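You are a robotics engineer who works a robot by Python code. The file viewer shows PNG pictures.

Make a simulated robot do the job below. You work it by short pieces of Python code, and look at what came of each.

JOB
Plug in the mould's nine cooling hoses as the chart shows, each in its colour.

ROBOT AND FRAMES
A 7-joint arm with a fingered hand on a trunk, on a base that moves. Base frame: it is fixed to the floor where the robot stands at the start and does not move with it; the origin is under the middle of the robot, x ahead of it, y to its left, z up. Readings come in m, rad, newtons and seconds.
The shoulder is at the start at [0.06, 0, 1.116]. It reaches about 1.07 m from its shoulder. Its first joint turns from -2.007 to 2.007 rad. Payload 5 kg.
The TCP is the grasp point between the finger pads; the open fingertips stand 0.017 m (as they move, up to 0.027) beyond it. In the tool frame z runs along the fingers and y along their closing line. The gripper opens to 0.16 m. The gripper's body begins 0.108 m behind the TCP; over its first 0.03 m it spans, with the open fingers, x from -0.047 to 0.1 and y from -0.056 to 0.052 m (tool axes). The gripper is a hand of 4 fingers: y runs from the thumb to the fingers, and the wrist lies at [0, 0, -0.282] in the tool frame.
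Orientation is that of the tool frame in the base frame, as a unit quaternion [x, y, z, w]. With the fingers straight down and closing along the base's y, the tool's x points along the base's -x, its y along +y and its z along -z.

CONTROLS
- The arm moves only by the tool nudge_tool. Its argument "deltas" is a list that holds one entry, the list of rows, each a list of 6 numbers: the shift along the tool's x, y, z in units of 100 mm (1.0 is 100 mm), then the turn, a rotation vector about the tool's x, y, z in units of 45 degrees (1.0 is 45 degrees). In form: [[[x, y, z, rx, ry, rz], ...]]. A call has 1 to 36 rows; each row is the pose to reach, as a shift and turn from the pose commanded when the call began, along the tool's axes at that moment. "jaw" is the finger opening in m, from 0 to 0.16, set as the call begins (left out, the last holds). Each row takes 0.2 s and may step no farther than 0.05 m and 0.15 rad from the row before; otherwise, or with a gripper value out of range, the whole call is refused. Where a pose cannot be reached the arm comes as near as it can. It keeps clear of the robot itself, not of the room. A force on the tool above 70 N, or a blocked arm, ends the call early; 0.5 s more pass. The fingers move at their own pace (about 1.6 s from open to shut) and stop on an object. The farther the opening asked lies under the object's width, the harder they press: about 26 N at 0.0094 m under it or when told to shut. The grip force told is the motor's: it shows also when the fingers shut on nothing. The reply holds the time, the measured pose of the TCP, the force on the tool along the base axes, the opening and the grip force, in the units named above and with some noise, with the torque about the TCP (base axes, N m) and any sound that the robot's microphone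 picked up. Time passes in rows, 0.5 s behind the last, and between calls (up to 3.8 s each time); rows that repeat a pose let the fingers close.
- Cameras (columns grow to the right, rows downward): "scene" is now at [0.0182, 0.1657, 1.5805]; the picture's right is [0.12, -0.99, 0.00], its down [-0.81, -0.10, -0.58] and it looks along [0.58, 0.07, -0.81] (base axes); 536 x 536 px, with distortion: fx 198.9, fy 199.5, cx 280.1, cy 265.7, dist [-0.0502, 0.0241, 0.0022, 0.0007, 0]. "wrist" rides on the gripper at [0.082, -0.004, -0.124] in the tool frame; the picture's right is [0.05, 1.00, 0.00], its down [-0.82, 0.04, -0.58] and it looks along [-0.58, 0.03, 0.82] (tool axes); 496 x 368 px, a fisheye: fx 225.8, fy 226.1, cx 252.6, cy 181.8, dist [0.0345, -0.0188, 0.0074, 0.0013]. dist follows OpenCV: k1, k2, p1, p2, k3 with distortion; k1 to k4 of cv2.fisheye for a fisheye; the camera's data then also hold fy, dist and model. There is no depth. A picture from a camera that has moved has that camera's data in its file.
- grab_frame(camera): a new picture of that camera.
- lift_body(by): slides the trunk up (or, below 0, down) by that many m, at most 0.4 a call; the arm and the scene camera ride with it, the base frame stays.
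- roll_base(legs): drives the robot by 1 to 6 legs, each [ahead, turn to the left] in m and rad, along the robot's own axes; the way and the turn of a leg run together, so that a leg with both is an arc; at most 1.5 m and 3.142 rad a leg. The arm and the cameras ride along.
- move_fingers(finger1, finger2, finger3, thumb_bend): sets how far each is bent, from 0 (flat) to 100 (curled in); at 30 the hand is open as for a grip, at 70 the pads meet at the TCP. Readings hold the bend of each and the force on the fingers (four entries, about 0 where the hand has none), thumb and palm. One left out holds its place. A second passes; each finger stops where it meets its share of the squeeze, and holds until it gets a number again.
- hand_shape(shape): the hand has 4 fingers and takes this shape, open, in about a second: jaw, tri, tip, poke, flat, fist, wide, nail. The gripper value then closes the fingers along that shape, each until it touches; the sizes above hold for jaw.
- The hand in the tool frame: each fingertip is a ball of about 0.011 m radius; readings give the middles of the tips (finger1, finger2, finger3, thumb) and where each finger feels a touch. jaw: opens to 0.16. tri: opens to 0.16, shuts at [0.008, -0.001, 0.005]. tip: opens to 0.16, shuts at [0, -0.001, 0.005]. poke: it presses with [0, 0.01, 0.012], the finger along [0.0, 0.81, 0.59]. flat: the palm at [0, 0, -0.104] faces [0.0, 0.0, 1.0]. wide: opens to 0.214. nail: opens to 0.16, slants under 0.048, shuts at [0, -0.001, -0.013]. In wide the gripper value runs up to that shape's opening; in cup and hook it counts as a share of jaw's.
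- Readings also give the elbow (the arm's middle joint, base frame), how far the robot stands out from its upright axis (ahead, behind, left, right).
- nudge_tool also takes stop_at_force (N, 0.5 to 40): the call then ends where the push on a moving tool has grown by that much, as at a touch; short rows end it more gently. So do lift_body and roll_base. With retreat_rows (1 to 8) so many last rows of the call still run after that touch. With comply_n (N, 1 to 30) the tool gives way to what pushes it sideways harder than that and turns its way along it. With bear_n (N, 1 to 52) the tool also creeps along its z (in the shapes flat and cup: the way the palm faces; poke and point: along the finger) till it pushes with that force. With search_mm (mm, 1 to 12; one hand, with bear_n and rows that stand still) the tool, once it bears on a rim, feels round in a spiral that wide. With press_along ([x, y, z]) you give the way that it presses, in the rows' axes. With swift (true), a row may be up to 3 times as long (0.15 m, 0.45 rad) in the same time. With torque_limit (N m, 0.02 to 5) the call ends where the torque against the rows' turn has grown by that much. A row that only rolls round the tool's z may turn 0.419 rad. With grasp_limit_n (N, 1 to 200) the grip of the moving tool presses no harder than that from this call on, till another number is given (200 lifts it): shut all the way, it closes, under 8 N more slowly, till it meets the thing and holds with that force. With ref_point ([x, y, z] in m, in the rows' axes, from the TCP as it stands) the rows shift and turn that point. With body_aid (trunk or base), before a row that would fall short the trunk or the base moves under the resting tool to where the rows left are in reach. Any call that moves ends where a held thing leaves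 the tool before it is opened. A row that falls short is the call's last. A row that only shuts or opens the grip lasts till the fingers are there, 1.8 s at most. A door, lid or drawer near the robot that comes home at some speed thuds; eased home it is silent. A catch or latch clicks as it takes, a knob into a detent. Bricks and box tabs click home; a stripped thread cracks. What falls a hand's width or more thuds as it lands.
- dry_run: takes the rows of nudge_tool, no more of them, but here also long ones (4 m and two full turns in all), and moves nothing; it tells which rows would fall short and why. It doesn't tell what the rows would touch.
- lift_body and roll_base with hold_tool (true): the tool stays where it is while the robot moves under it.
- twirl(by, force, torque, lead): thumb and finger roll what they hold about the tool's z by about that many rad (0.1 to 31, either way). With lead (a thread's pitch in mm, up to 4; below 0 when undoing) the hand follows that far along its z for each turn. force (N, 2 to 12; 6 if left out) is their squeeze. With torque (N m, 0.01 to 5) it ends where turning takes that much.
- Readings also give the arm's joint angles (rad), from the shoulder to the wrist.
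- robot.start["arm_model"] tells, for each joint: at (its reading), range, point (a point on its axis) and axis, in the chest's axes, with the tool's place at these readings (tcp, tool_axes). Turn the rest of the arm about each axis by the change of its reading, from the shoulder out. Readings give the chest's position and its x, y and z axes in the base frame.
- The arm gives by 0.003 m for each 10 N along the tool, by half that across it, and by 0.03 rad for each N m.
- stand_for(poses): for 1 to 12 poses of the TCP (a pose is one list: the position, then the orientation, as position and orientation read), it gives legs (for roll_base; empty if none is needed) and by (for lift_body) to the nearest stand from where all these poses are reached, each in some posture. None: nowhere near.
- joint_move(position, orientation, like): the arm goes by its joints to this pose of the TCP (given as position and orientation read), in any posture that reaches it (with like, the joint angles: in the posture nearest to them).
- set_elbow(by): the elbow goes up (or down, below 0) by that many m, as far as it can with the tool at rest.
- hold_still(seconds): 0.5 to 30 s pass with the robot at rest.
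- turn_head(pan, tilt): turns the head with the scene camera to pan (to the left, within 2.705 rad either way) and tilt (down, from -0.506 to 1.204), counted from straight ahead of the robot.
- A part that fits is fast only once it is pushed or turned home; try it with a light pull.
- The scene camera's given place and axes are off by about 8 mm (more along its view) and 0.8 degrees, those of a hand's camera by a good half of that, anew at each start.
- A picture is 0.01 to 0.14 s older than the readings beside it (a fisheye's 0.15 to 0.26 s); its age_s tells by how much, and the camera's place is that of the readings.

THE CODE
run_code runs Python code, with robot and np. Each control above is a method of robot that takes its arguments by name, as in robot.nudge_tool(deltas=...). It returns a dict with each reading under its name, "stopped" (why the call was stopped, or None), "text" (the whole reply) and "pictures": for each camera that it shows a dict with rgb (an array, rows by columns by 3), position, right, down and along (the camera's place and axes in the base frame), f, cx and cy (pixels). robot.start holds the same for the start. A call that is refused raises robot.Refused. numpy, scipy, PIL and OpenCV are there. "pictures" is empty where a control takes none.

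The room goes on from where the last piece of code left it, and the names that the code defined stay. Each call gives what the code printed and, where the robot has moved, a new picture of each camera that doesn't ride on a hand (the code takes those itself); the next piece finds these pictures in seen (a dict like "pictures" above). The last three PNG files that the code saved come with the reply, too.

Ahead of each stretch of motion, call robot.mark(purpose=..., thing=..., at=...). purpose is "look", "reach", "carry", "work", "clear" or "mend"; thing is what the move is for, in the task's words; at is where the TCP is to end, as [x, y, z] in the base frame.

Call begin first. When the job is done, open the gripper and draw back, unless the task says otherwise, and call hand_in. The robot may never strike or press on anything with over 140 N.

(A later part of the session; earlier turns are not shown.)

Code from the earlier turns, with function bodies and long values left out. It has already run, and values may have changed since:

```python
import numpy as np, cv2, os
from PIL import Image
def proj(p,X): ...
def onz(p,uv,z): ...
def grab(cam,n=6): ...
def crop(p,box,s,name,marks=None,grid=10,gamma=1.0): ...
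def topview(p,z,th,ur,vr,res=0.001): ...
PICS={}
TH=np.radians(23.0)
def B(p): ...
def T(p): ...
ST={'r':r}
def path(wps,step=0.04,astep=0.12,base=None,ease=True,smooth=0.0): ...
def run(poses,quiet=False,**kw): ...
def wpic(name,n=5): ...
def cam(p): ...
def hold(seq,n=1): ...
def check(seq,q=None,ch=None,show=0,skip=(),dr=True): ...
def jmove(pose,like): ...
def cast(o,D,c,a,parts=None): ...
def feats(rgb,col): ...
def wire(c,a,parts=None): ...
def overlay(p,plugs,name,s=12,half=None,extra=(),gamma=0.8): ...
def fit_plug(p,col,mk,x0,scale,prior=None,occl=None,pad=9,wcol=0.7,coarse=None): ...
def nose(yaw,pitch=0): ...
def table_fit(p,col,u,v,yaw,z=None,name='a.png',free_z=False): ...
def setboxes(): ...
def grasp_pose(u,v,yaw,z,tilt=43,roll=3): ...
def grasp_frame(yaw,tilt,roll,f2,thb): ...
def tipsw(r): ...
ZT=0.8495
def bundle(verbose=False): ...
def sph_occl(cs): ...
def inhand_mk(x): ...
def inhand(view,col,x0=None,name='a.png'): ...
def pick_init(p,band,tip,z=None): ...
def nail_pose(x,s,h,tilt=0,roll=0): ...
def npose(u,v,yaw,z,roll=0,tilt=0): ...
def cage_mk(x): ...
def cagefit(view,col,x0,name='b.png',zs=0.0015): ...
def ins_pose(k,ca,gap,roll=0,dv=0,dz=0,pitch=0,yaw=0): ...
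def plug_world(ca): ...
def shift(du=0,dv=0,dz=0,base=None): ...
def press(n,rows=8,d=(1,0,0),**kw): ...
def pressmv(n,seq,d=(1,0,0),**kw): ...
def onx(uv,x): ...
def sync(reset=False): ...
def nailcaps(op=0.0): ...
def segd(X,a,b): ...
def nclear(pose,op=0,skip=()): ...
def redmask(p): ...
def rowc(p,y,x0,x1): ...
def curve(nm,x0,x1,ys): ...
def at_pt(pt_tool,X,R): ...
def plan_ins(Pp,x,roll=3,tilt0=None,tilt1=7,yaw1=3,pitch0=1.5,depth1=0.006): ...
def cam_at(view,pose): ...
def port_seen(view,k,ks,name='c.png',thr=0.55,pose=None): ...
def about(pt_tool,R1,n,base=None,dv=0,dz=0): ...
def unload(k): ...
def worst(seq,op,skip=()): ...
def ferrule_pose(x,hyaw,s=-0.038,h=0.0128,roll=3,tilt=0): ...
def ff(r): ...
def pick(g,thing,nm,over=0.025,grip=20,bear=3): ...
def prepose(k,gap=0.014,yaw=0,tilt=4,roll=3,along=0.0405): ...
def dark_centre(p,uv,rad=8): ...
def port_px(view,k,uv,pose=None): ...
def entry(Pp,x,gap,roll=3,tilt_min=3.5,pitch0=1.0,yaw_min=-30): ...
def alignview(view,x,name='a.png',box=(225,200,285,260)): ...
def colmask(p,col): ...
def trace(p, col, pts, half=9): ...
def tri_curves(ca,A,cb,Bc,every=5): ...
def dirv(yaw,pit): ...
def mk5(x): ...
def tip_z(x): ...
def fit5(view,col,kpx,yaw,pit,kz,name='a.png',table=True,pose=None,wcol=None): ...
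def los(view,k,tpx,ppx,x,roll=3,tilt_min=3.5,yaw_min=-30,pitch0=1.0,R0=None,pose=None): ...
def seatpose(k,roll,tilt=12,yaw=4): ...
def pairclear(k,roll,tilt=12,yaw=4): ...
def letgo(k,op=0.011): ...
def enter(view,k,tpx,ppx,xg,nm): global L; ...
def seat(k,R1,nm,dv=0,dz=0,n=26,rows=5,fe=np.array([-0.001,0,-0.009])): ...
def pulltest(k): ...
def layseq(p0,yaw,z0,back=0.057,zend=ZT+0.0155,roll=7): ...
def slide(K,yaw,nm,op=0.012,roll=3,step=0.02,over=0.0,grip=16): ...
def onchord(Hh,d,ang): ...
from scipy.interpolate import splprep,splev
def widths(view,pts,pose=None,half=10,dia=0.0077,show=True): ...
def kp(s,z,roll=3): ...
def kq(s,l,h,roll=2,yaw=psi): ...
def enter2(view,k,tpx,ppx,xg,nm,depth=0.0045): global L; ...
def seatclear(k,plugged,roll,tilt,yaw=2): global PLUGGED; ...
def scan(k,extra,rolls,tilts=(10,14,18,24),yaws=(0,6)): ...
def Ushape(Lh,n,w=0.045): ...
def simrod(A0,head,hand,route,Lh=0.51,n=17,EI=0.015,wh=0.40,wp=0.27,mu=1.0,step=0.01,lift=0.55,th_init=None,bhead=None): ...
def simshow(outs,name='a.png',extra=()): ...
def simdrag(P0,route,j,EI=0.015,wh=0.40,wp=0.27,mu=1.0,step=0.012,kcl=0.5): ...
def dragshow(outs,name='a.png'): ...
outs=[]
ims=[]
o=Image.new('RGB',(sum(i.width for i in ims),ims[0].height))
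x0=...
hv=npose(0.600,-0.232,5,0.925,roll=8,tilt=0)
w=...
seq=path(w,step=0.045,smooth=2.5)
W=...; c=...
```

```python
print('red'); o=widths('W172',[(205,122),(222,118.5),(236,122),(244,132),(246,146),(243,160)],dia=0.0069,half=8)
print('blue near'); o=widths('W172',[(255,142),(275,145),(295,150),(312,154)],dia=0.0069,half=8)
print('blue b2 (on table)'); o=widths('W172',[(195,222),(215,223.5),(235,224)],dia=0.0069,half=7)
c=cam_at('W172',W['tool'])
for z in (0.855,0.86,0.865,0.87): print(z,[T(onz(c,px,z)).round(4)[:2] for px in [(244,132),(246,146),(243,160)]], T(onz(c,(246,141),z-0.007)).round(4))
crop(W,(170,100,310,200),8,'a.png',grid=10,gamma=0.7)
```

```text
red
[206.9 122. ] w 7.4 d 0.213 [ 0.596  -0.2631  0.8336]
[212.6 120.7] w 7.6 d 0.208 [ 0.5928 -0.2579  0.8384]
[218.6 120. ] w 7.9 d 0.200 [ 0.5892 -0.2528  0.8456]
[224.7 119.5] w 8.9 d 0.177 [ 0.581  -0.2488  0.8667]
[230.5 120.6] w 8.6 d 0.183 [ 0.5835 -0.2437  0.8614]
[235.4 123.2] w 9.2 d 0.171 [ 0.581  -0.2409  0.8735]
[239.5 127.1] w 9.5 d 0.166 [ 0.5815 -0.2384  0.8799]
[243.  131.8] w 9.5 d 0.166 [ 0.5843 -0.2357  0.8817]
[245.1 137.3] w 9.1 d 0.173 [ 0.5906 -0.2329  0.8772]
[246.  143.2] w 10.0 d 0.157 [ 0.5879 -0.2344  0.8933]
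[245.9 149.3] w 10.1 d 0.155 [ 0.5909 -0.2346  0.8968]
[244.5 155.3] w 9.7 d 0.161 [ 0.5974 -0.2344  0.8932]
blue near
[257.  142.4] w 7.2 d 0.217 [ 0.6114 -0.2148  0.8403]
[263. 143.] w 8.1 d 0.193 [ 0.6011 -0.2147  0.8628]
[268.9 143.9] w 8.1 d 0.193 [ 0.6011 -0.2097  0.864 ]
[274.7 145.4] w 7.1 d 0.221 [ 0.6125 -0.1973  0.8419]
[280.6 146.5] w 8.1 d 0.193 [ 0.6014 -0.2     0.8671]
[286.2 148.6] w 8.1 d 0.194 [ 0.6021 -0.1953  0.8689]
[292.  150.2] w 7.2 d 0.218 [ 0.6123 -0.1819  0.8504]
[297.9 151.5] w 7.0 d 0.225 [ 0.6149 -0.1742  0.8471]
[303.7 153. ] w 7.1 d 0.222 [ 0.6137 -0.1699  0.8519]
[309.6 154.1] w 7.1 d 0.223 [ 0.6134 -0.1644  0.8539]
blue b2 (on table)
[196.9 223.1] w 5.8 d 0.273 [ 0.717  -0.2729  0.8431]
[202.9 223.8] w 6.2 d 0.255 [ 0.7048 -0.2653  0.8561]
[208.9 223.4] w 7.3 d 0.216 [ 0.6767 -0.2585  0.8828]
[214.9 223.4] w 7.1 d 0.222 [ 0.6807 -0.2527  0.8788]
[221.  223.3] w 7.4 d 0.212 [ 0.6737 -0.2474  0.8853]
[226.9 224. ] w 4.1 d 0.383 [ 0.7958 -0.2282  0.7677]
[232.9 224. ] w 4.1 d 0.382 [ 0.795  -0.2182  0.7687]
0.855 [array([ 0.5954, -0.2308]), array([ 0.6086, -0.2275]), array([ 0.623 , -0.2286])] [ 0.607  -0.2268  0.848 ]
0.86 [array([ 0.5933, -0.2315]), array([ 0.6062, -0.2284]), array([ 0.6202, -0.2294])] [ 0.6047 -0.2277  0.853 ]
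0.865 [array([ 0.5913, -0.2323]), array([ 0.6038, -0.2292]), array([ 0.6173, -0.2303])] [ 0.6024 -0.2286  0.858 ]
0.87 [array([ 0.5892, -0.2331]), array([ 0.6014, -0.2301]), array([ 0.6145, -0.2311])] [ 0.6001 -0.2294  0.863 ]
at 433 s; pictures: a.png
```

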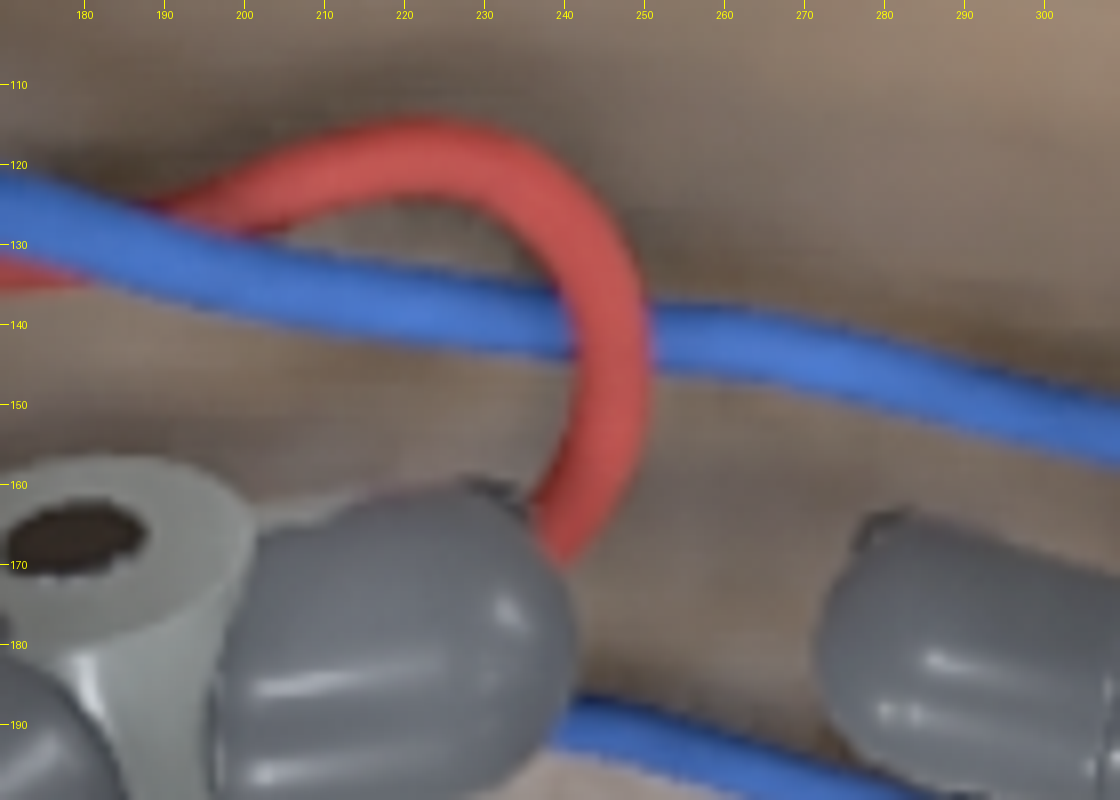

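```python
S=grab('scene',8); PICS['S18']=S
for nm,fn in (('S14','a.png'),('S18','b.png')):
    cs=cam(PICS[nm]); q=proj(cs,B([0.62,-0.28,0.86])[None])[0]; print(nm,q)
    crop(PICS[nm],(q[0]-22,q[1]-16,q[0]+22,q[1]+16),24,fn,grid=2,gamma=0.8)
```

```text
S14 [327.7292 256.2069]
S18 [327.6783 256.3   ]
at 433 s; pictures: a.png, b.png
```

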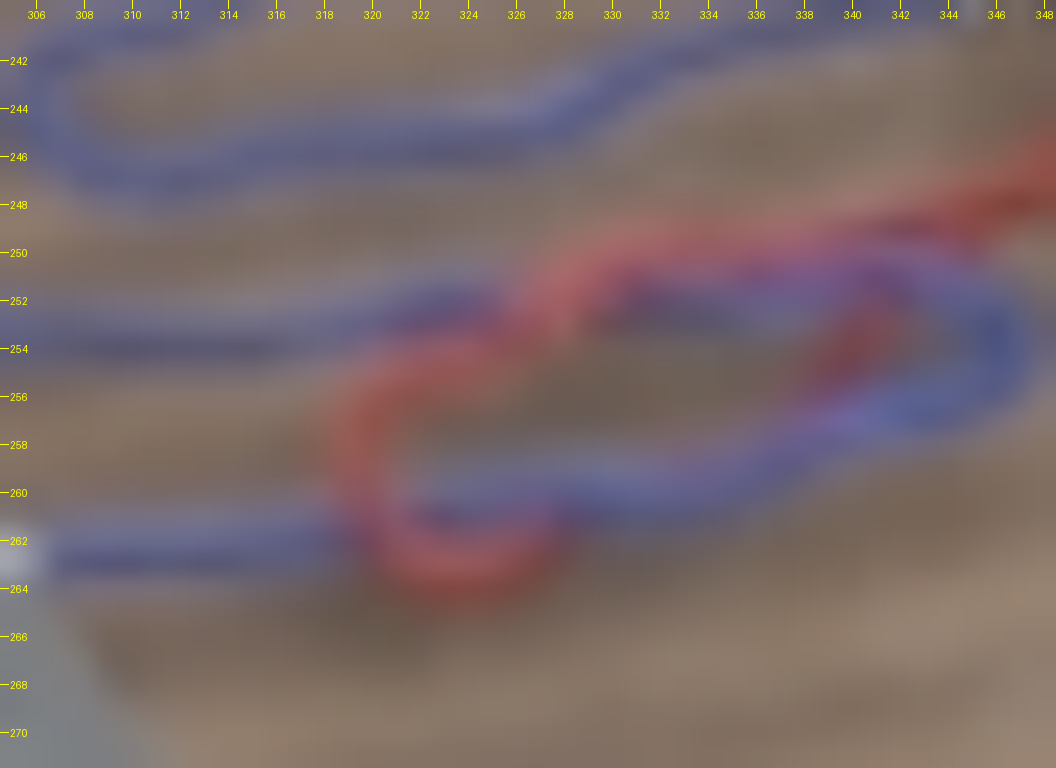

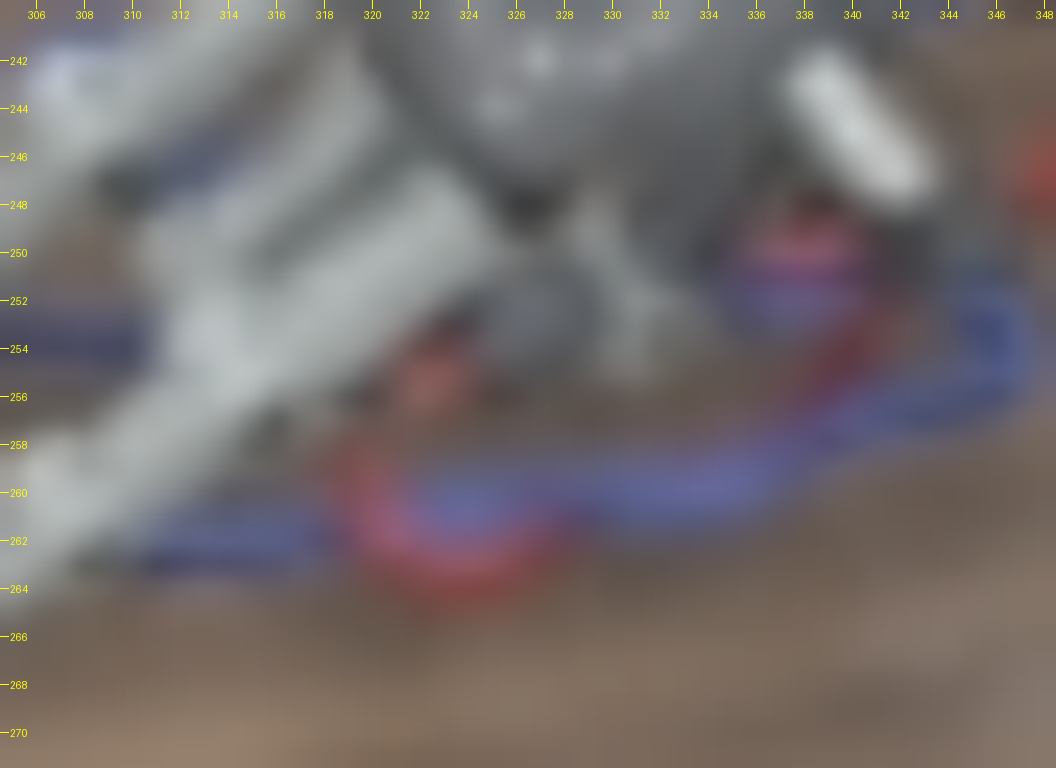

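```python
def dense(pts,n=80):
    pts=np.array(pts,float); tck,_=splprep(pts.T,s=0,k=min(3,len(pts)-1)); return np.array(splev(np.linspace(0,1,n),tck)).T
cs=cam(PICS['S14']); c=cam_at('W172',PICS['W172']['tool'])
A=dense([(200,125),(212,121),(222,119.3),(235,122.5),(243,131.5),(246,145),(244.5,156),(239.5,167)],40)
Bc=dense([(328,261.8),(326,262.8),(323.5,263.3),(321.2,262.3),(319.7,260),(319.4,257.8),(320.5,255.7),(323,254.6),(325.5,253.4),(328,251.4),(330.5,250.1)],120)
for a,X in tri_curves(c,A,cs,Bc,every=3): print(a.round(1),X.round(4))
for z in (0.87,0.88,0.89): print(z,[T(onz(cs,px,z)).round(3)[:2] for px in [(319.4,257.8),(320.5,255.7),(323,254.6),(325.5,253.4),(328,251.4),(330.5,250.1),(336,249.6)]])
```

```text
[200. 125.] [ 0.5958 -0.269   0.8425]
[206.2 122.9] [ 0.5913 -0.2634  0.8486]
[212.4 120.9] [ 0.5863 -0.2581  0.8565]
[218.9 119.5] [ 0.5839 -0.253   0.8591]
[225.5 119.4] [ 0.5841 -0.2476  0.8578]
[231.9 121. ] [ 0.5853 -0.2421  0.8574]
[237.6 124.4] [ 0.5879 -0.2373  0.8576]
[241.8 129.4] [ 0.5919 -0.2333  0.8582]
[244.6 135.5] [ 0.5968 -0.2306  0.8593]
[245.9 141.9] [ 0.602  -0.2291  0.8608]
[245.9 148.5] [ 0.6075 -0.2286  0.8625]
[244.8 155. ] [ 0.6129 -0.2291  0.8643]
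[242.6 161.2] [ 0.6177 -0.2307  0.8668]
[239.5 167. ] [ 0.6213 -0.2335  0.8705]
0.87 [array([ 0.616, -0.229]), array([ 0.627, -0.24 ]), array([ 0.63 , -0.255]), array([ 0.634, -0.271]), array([ 0.642, -0.289]), array([ 0.647, -0.306]), array([ 0.642, -0.336])]
0.88 [array([ 0.609, -0.224]), array([ 0.62 , -0.235]), array([ 0.623, -0.25 ]), array([ 0.627, -0.266]), array([ 0.635, -0.284]), array([ 0.64, -0.3 ]), array([ 0.635, -0.33 ])]
0.89 [array([ 0.602, -0.22 ]), array([ 0.613, -0.23 ]), array([ 0.616, -0.245]), array([ 0.62 , -0.261]), array([ 0.628, -0.279]), array([ 0.633, -0.295]), array([ 0.628, -0.324])]
at 433 s; pictures: none, as the robot has not moved
```

```python
g=npose(0.6145,-0.2305,-10,0.868,roll=6)
r=run(hold(path([g],step=0.016)),stop_at_force=6); ff(r)
W=wpic('W173',3); crop(W,(170,100,340,250),6,'a.png',grid=10,gamma=0.7)
```

```text
(ended 0.0040 m, 0.007 rad off the last row)
t 436.6 uvz [ 0.6154 -0.2283  0.8592] F(uvz) [-0.   1.2  2.4] Tq [-0.13  0.05 -0.04] gap 0.0175 grip 0.1 stop stopped in row 6: the force on the tool changed by as much as was asked; the commanded pose now lies on the row's line, as far along as the tool got
   q [0.29, 0.941, 0.417, 1.578, -0.586, 0.85, -1.772] elbow [ 0.322 -0.222  1.407] chest z 1.2082
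   >> joints allow a turn about the tool's z of: [6.109, -1.396]
   >> stops so far: 1, the hardest at 97 N
   >> stopped in row 6: the force on the tool changed by as much as was asked; the commanded pose now lies on the row's line, as far along as the tool got
   [-0.0304  1.2079  2.4   ] ['finger forces: [0.0, 0.0, 0.0, 0.0, 0.0, 0.0]'] [] []
at 437 s; pictures: scene, a.png
```

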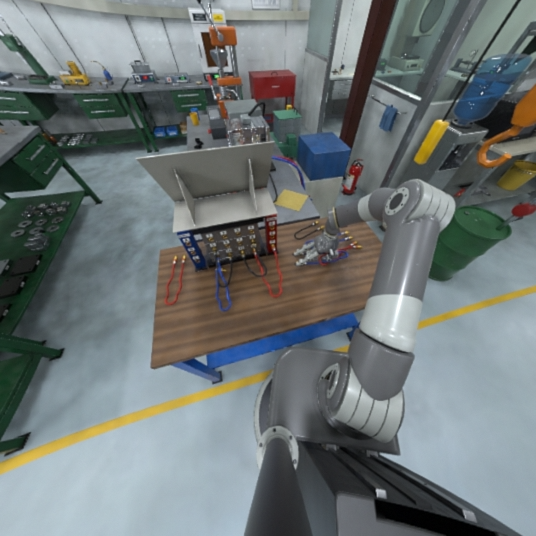

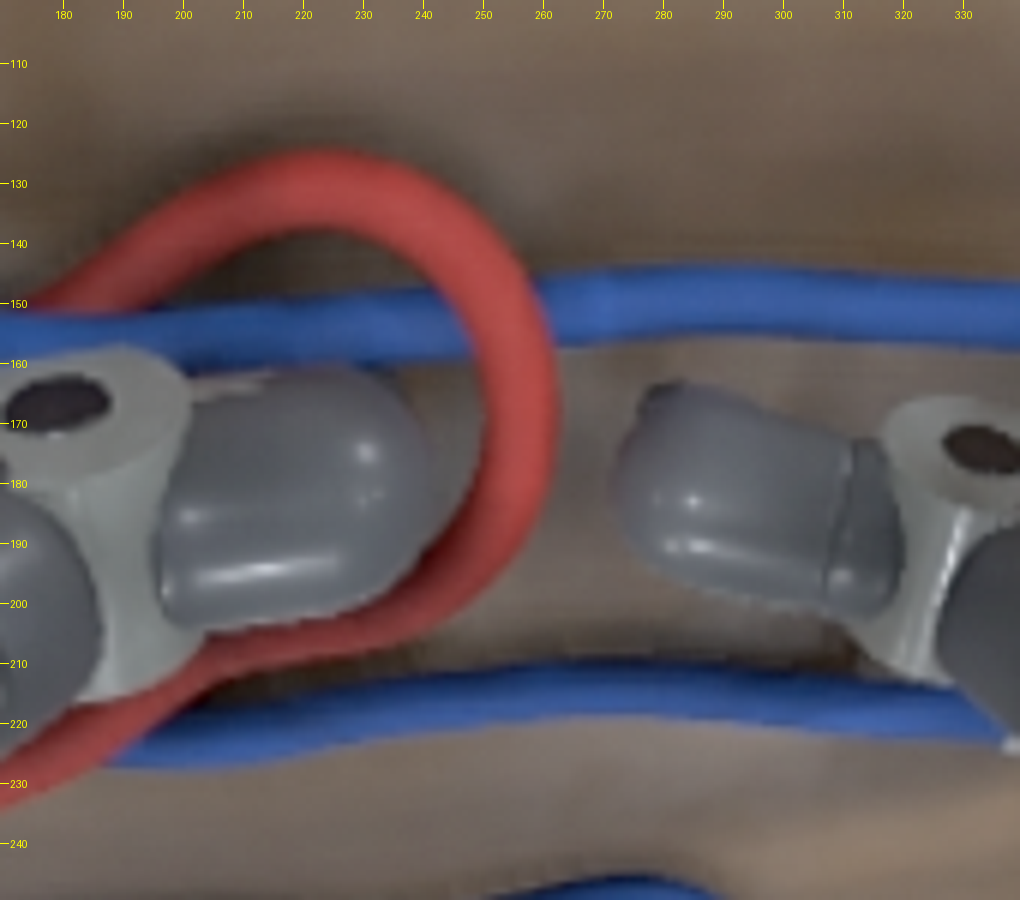

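```python
g=shift(0,0,-0.001)
r=run([g,g],jaw=0.0,grasp_limit_n=16); ff(r)
w=[npose(0.607,-0.229,-8,0.880,roll=6),npose(0.56,-0.245,8,0.884,roll=6),npose(0.48,-0.30,30,0.882,roll=6),npose(0.425,-0.385,48,0.878,roll=6)]
seq=path(w,step=0.022,smooth=2.5)
if check(seq):
    robot.mark(purpose='carry',thing='red hose, drawn out of the pile',at=[float(q) for q in w[-1][0]])
    r=run(seq); ff(r)
    W=wpic('W174',3); crop(W,(0,0,496,368),2.6,'a.png',grid=20,gamma=0.7)
    c=cam_at('W174',W['tool']); c['rgb']=W['rgb']
    topview(c,ZT+0.005,TH,(0.40,0.80),(-0.55,-0.08),res=0.0005).save('b.png')
```

```text
t 437.5 uvz [ 0.6157 -0.229   0.8575] F(uvz) [ 1.1 -0.7  2.6] Tq [-0.08  0.04  0.06] gap 0.005 grip 0.1 stop None
   q [0.29, 0.944, 0.415, 1.574, -0.588, 0.848, -1.773] elbow [ 0.324 -0.224  1.406] chest z 1.2082
   >> joints allow a turn about the tool's z of: [6.109, -1.396]
   >> stops so far: 1, the hardest at 97 N
   [ 1.1185 -0.6921  2.6   ] ['finger forces: [0.0, 0.1, 0.0, 0.1, 0.1, 0.0]'] [] []
rows 14 ik err 0.000 limit margin 0.07 max dq 0.11 min clear (-0.0057, 'table', 'th') row 0 end (-0.0029, 'table', 'th') q [ 0.82  0.88  0.58  1.79 -0.9   0.92 -2.93] elbow [ 0.18 -0.32  1.43]
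  dry: every row is in reach
t 441.3 uvz [ 0.4236 -0.3819  0.8665] F(uvz) [0.4 1.1 5.1] Tq [ 0.4   0.26 -0.1 ] gap 0.0 grip 15.1 stop None
   q [0.801, 0.88, 0.557, 1.782, -0.857, 0.927, -2.972] elbow [ 0.19  -0.318  1.428] chest z 1.2082
   >> touch: [-, -, [-0.0269, 0.0967, 0.0098], -]
   >> joints allow a turn about the tool's z of: [6.283, -0.175]
   >> stops so far: 1, the hardest at 97 N
   [0.3768 1.1437 5.1   ] ['finger forces: [0.0, 0.1, 5.0, 0.0, 0.1, 0.0]'] ['touch: [-, -, [-0.0269, 0.0967, 0.0098], -]'] []
at 442 s; pictures: scene, a.png, b.png
```

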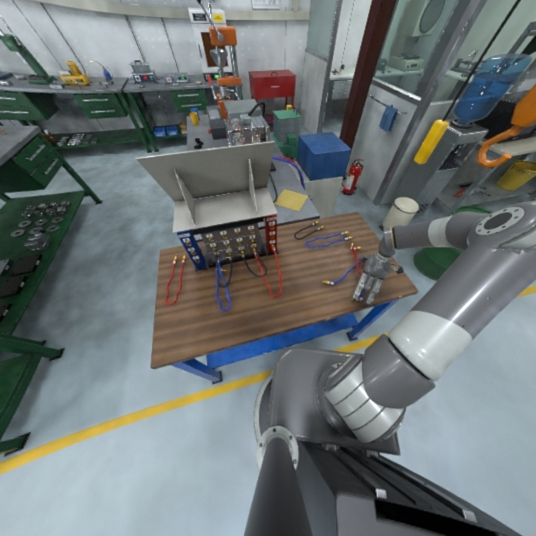

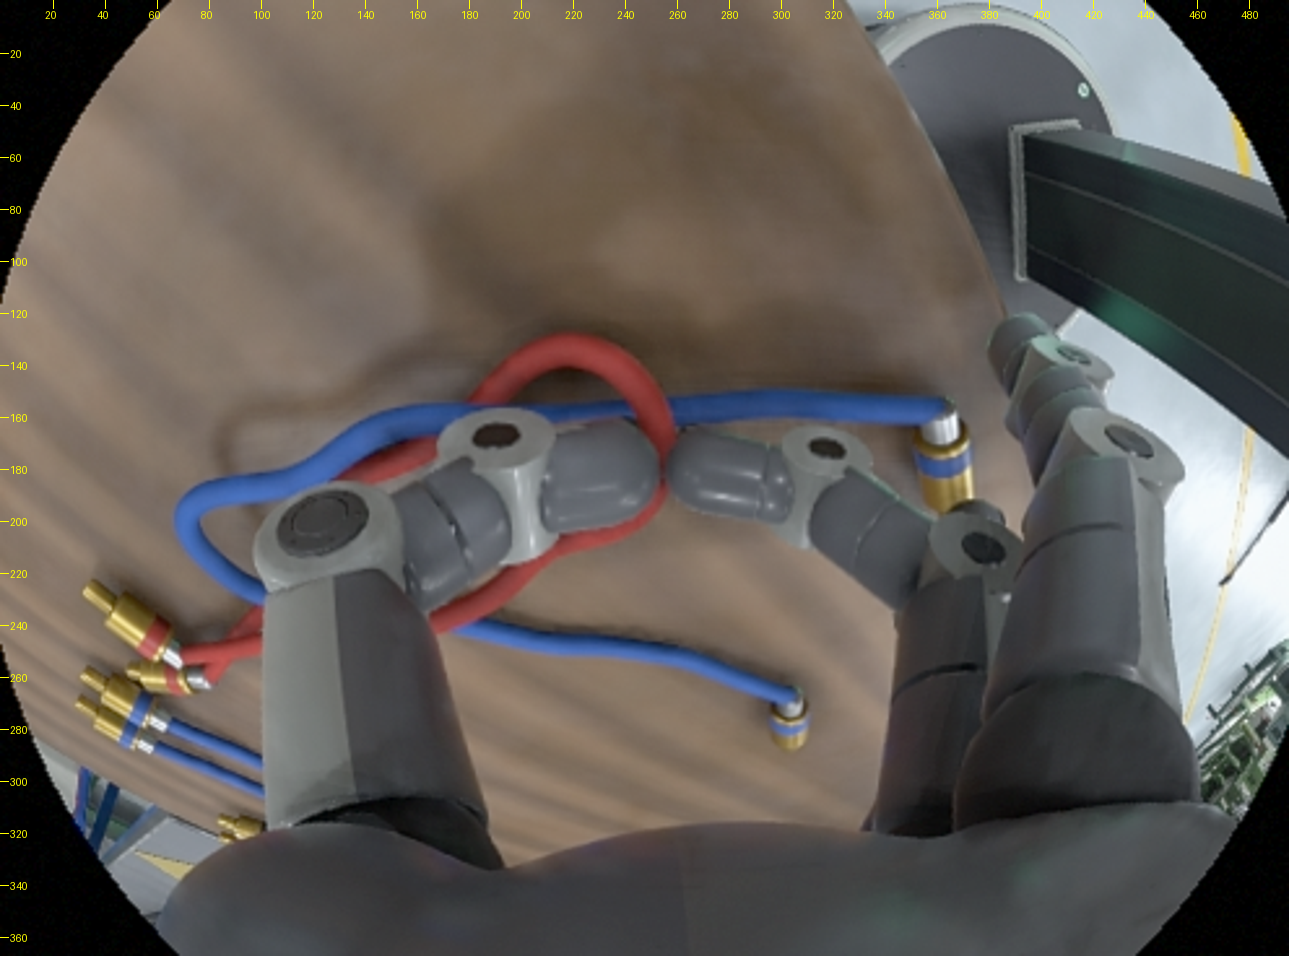

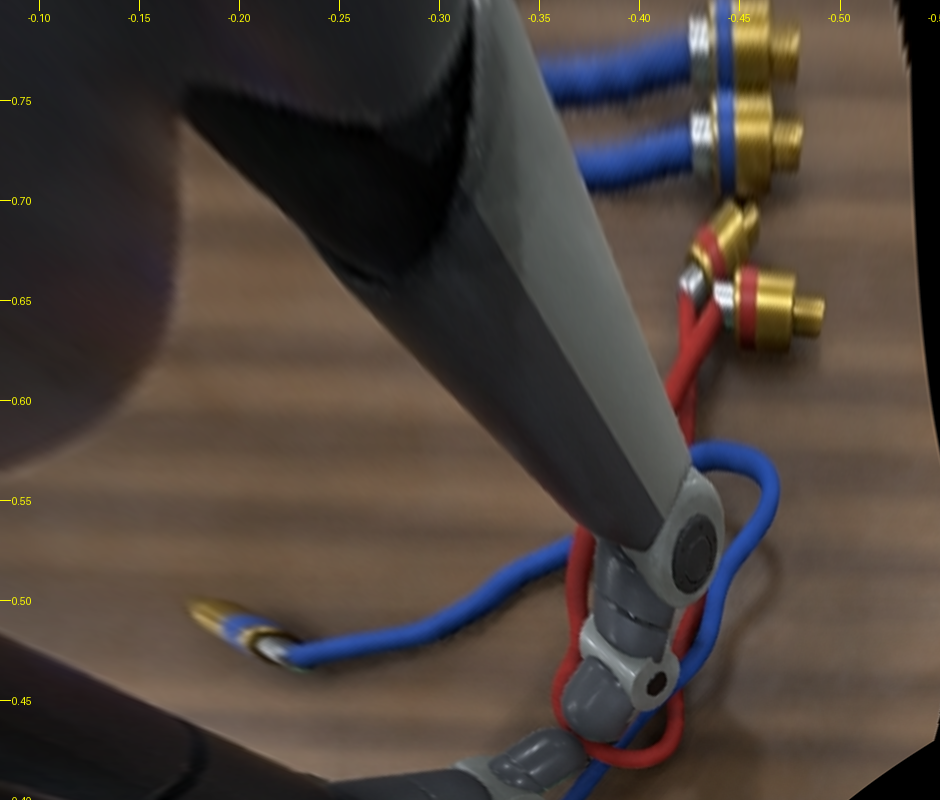

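```python
W=wpic('W174',8); crop(W,(120,110,320,260),6,'a.png',grid=10,gamma=0.6)
S=grab('scene',8); PICS['S19']=S
topview(cam(S),ZT+0.004,TH,(0.30,0.80),(-0.62,0.0),res=0.0006).save('b.png')
print(ST['r']['bend'],ST['r']['fingertips'])
print('blue'); o=widths('W174',[(262,157),(285,155),(310,154.5),(335,155.5),(355,157)],dia=0.0069,half=9)
o=widths('W174',[(120,177),(135,168),(150,162),(172,159)],dia=0.0069,half=9)
print('red'); o=widths('W174',[(186,152),(198,141),(215,134.5),(232,138),(246,150),(253,162)],dia=0.0069,half=10)
```

```text
[27.0, 74.0, 24.0, 86.0] [[0.0297, 0.0941, 0.0041], [0.0003, 0.0102, -0.0104], [-0.0293, 0.0989, 0.0033], [0.0, -0.0144, -0.0135]]
blue
[264.  157.2] w 10.3 d 0.152 [ 0.4143 -0.3815  0.8599]
[270. 157.] w 10.2 d 0.153 [ 0.4113 -0.3784  0.8592]
[276.  156.7] w 11.3 d 0.139 [ 0.4058 -0.3838  0.8723]
[282.  156.4] w 10.9 d 0.144 [ 0.4035 -0.379   0.8687]
[287.9 155.5] w 11.1 d 0.141 [ 0.3999 -0.3786  0.8713]
[293.9 155. ] w 11.9 d 0.132 [ 0.3959 -0.3819  0.8798]
[299.9 154.5] w 11.0 d 0.143 [ 0.3936 -0.374   0.8715]
[305.9 154.6] w 11.0 d 0.144 [ 0.3906 -0.3719  0.8724]
[311.9 155.4] w 11.0 d 0.144 [ 0.3879 -0.3695  0.8736]
[317.9 156. ] w 10.1 d 0.157 [ 0.385  -0.3594  0.8646]
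[323.8 156.5] w 11.0 d 0.145 [ 0.3822 -0.365   0.876 ]
[329.8 156.5] w 11.0 d 0.145 [ 0.3791 -0.3631  0.8771]
[335.8 157. ] w 10.2 d 0.157 [ 0.3754 -0.3536  0.8697]
[341.8 157.4] w 11.1 d 0.145 [ 0.3733 -0.3598  0.8807]
[347.8 157.5] w 11.1 d 0.146 [ 0.3701 -0.3579  0.882 ]
[353.7 158. ] w 10.1 d 0.161 [ 0.3654 -0.3461  0.873 ]
[123.5 178.6] w 10.9 d 0.150 [ 0.4833 -0.4411  0.8763]
[128.2 175.2] w 11.6 d 0.141 [ 0.4745 -0.4408  0.8813]
[133.2 172.1] w 12.0 d 0.136 [ 0.4688 -0.44    0.8833]
[138.2 168.9] w 13.0 d 0.125 [ 0.4598 -0.4401  0.89  ]
[143.4 166.1] w 12.5 d 0.130 [ 0.4601 -0.4381  0.8847]
[148.9 164. ] w 13.1 d 0.124 [ 0.4541 -0.4373  0.8884]
[154.6 162.5] w 12.5 d 0.129 [ 0.4549 -0.4344  0.8826]
[160.4 161.5] w 13.0 d 0.124 [ 0.4499 -0.4332  0.886 ]
[166.2 160.9] w 12.2 d 0.132 [ 0.4517 -0.4294  0.8787]
red
[189.2 152.3] w 13.1 d 0.120 [ 0.4355 -0.4253  0.8844]
[193.2 148.2] w 10.8 d 0.146 [ 0.4429 -0.4188  0.8606]
[197.3 144. ] w 11.0 d 0.143 [ 0.4385 -0.4193  0.8615]
[201.9 140.1] w 11.6 d 0.136 [ 0.4324 -0.4206  0.8669]
[207.2 137.5] w 10.9 d 0.144 [ 0.4321 -0.4171  0.8582]
[212.7 135.5] w 11.7 d 0.135 [ 0.4258 -0.4182  0.8665]
[218.5 135. ] w 11.9 d 0.132 [ 0.4225 -0.4166  0.8685]
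[224.5 135.5] w 12.4 d 0.127 [ 0.4188 -0.4157  0.8735]
[230.5 136.9] w 12.9 d 0.122 [ 0.4156 -0.4146  0.8785]
[235.9 139.7] w 13.2 d 0.119 [ 0.4137 -0.4127  0.8819]
[240.6 143.5] w 13.4 d 0.117 [ 0.4126 -0.4105  0.8847]
[244.6 148.1] w 13.4 d 0.117 [ 0.4124 -0.4077  0.8861]
[248.1 153.2] w 13.1 d 0.119 [ 0.4133 -0.4038  0.8853]
[250.6 158.6] w 14.1 d 0.111 [ 0.4119 -0.405   0.8943]
at 442 s; pictures: a.png, b.png
```

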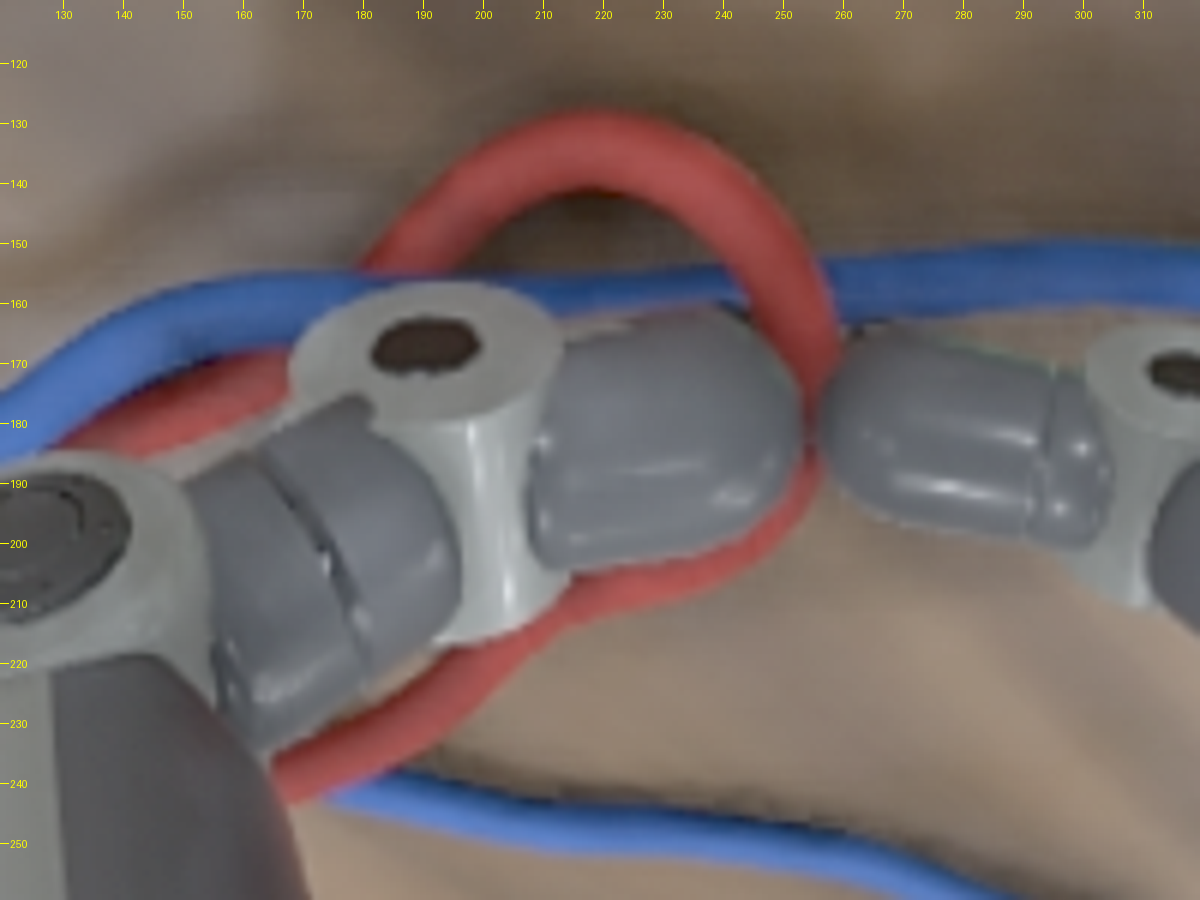

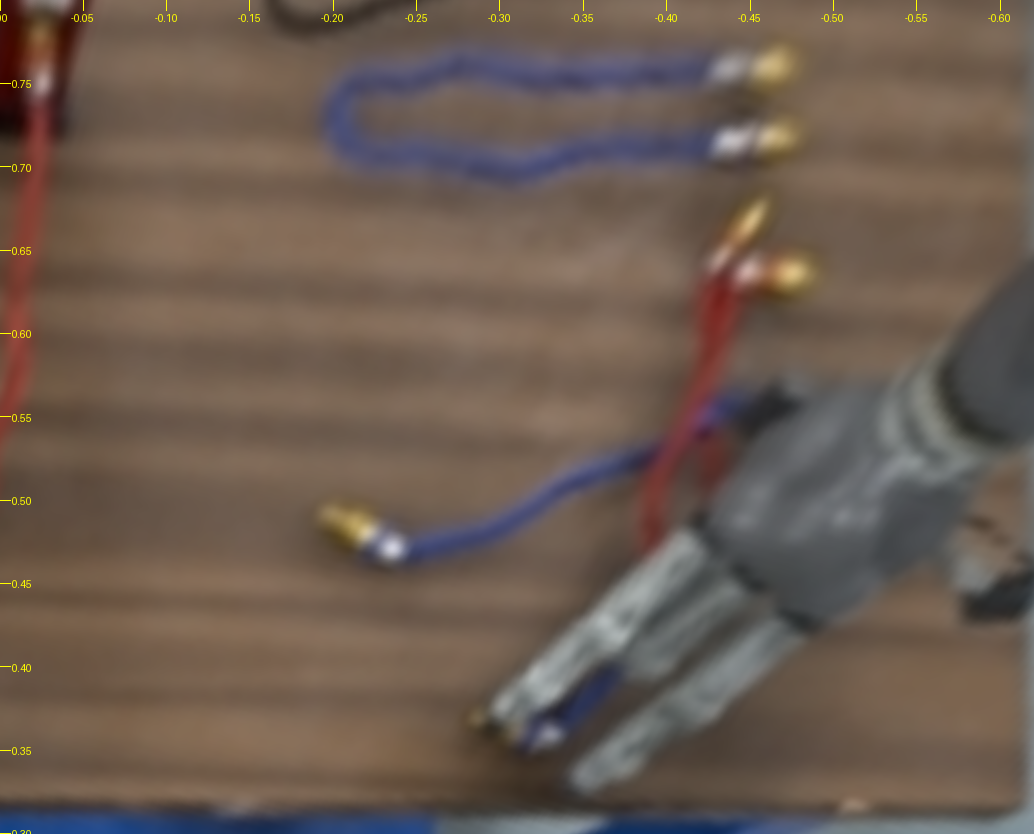

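```python
for ro in (6,15,25):
    w=[npose(0.428,-0.383,46,0.90,roll=7),npose(0.455,-0.388,42,0.97,roll=ro*0.5+4),npose(0.52,-0.40,38,1.045,roll=ro),npose(0.575,-0.40,35,1.09,roll=ro),npose(0.59,-0.385,35,1.15,roll=ro)]
    seq=path(w,step=0.022,smooth=2.5); print(ro); check(seq)
```

```text
6
rows 17 ik err 0.000 limit margin 0.00 max dq 0.12 min clear (0.0045, 'table', 'th') row 0 end (0.2691, 'table', 'th') q [ 0.72  0.94  1.08  1.12 -1.33  1.9  -3.  ] elbow [ 0.23 -0.3   1.42]
  dry: every row is in reach
15
rows 17 ik err 0.059 limit margin 0.00 max dq 0.22 min clear (0.0045, 'table', 'th') row 0 end (0.266, 'table', 'th') q [ 0.68  1.03  1.1   0.94 -1.44  2.14 -3.  ] elbow [ 0.24 -0.32  1.37]
  dry: would fall short: row 11, 12, 13, 14, 15, 16, 17 (row 11: joint 7 at its end (1 is at the shoulder); short by 0.021 m and 0.017 rad; another posture of the arm reaches the last pose; with body_aid the robot looks for a place from which the rows are in reach)
25
rows 17 ik err 0.125 limit margin 0.00 max dq 0.27 min clear (0.0045, 'table', 'th') row 0 end (0.2632, 'table', 'th') q [ 0.65  1.15  1.22  0.77 -1.69  2.45 -3.  ] elbow [ 0.27 -0.3   1.37]
  dry: would fall short: row 7, 8, 9, 10, 11, 12, 13, 14, 15, 16, 17 (row 7: joint 7 at its end (1 is at the shoulder); short by 0.011 m and 0.017 rad; another posture of the arm reaches the last pose; with body_aid the robot looks for a place from which the rows are in reach)
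at 442 s; pictures: scene
```

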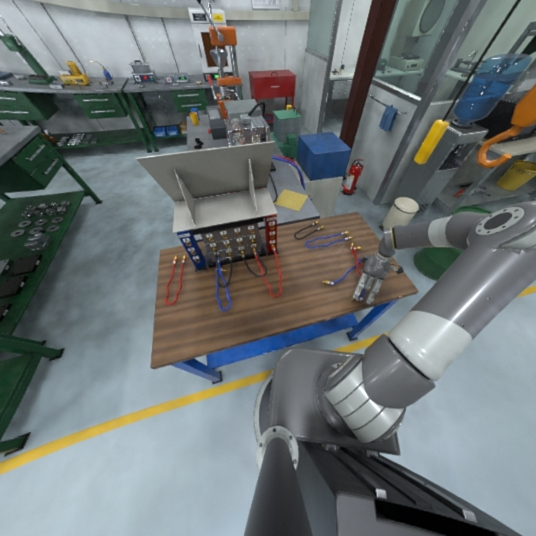

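```python
w=[npose(0.428,-0.383,45,0.90,roll=6),npose(0.455,-0.388,38,0.97,roll=6),npose(0.52,-0.40,26,1.045,roll=6),npose(0.575,-0.40,18,1.095,roll=6)]
seq=path(w,step=0.025,smooth=2.5)
if check(seq):
    robot.mark(purpose='mend',thing='red hose, lifted to shed the blue one',at=[float(q) for q in w[-1][0]])
    r=run(seq); ff(r); print(r['bend'])
    W=wpic('W175',2); crop(W,(0,0,496,368),2.6,'a.png',grid=20,gamma=0.7)
    S=grab('scene',2); PICS['S20']=S; crop(S,(290,170,430,320),7,'b.png',grid=10,gamma=0.8)
```

```text
rows 13 ik err 0.000 limit margin 0.06 max dq 0.07 min clear (0.005, 'table', 'th') row 0 end (0.2141, 'table', 'th') q [ 0.57  0.79  0.56  1.23 -0.78  1.55 -2.78] elbow [ 0.24 -0.26  1.46]
  dry: every row is in reach
t 444.8 uvz [ 0.574  -0.3986  1.0784] F(uvz) [ 0.3 -0.7 -0.4] Tq [0.03 0.03 0.01] gap 0.0 grip 15.4 stop None
   q [0.572, 0.785, 0.552, 1.237, -0.77, 1.545, -2.787] elbow [ 0.241 -0.257  1.455] chest z 1.2082
   >> joints allow a turn about the tool's z of: [6.283, -0.349]
   >> stops so far: 1, the hardest at 97 N
   [ 0.2649 -0.6556 -0.4   ] ['finger forces: [0.0, 0.0, 0.1, 0.1, 0.0, 0.0]'] [] []
[27.0, 74.0, 27.0, 85.0]
at 445 s; pictures: scene, a.png, b.png
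```

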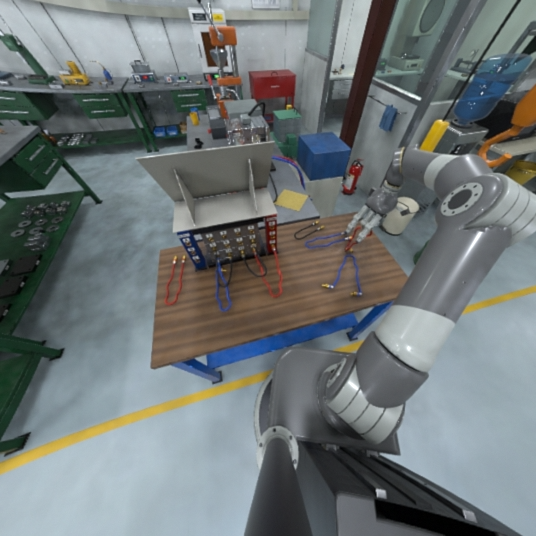

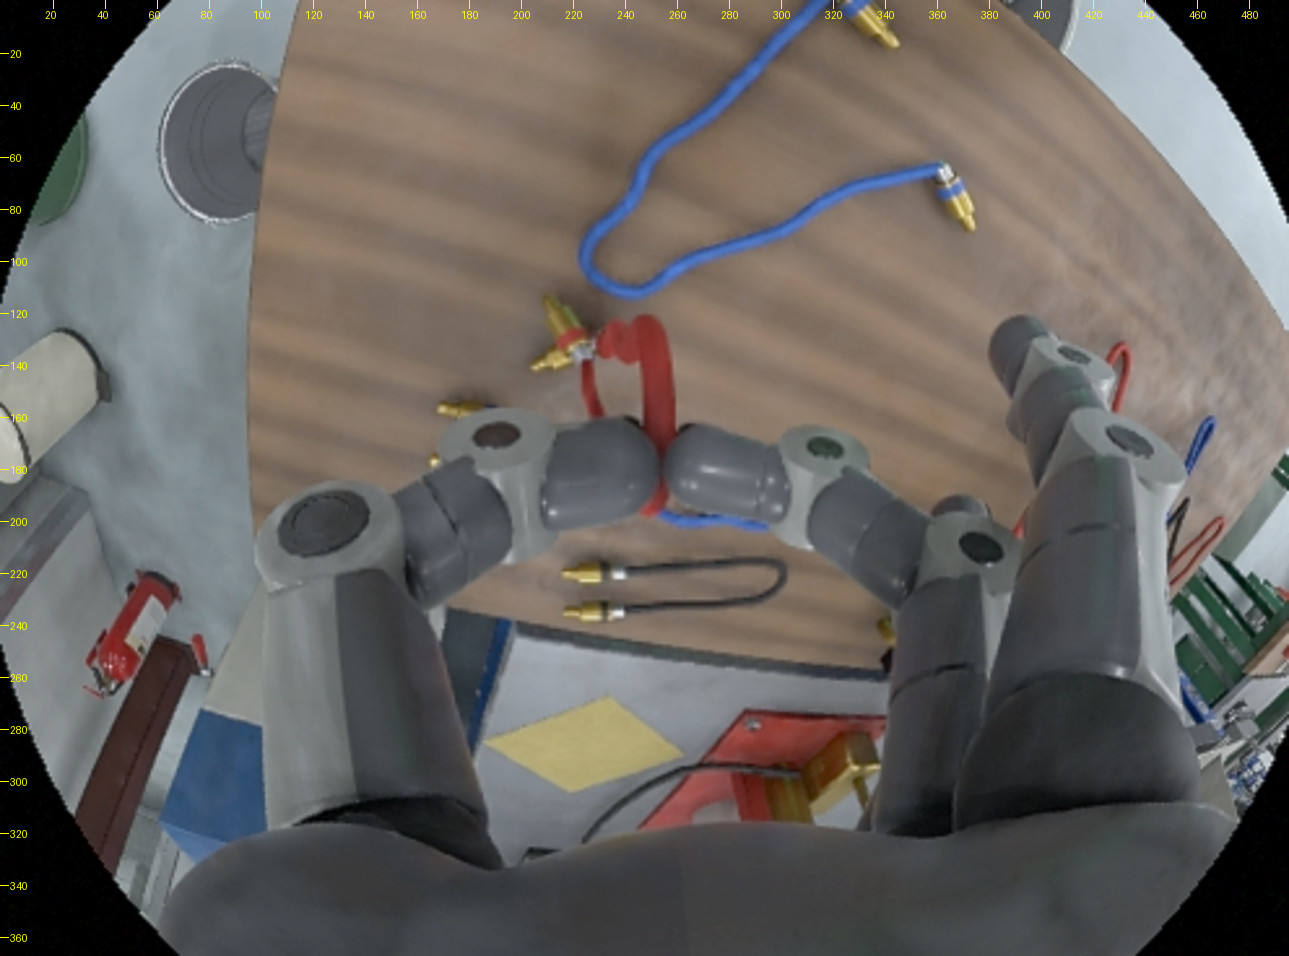

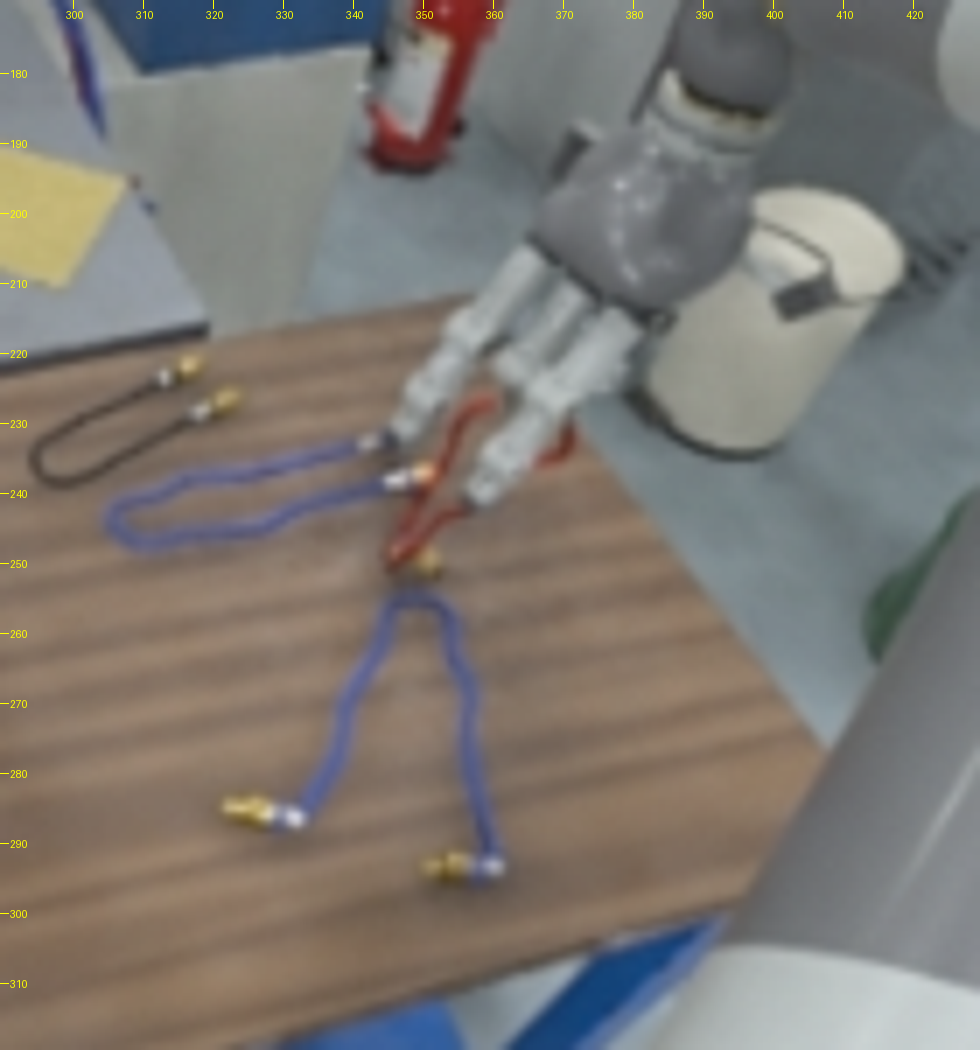

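```python
W=wpic('W175',6); crop(W,(190,100,290,210),9,'a.png',grid=10,gamma=0.7)
ims=[topview(cam(PICS[k]),ZT+0.004,TH,(0.35,0.92),(-0.62,0.0),res=0.001) for k in ('S3','S6','S9')]
o=Image.new('RGB',(sum(i.width for i in ims),ims[0].height)); x0=0
for i in ims: o.paste(i,(x0,0)); x0+=i.width
o.save('b.png')
S=grab('scene',8); PICS['S20']=S; crop(S,(335,220,378,260),22,'c.png',grid=2,gamma=0.8)
```

```text
at 445 s; pictures: a.png, b.png, c.png
```

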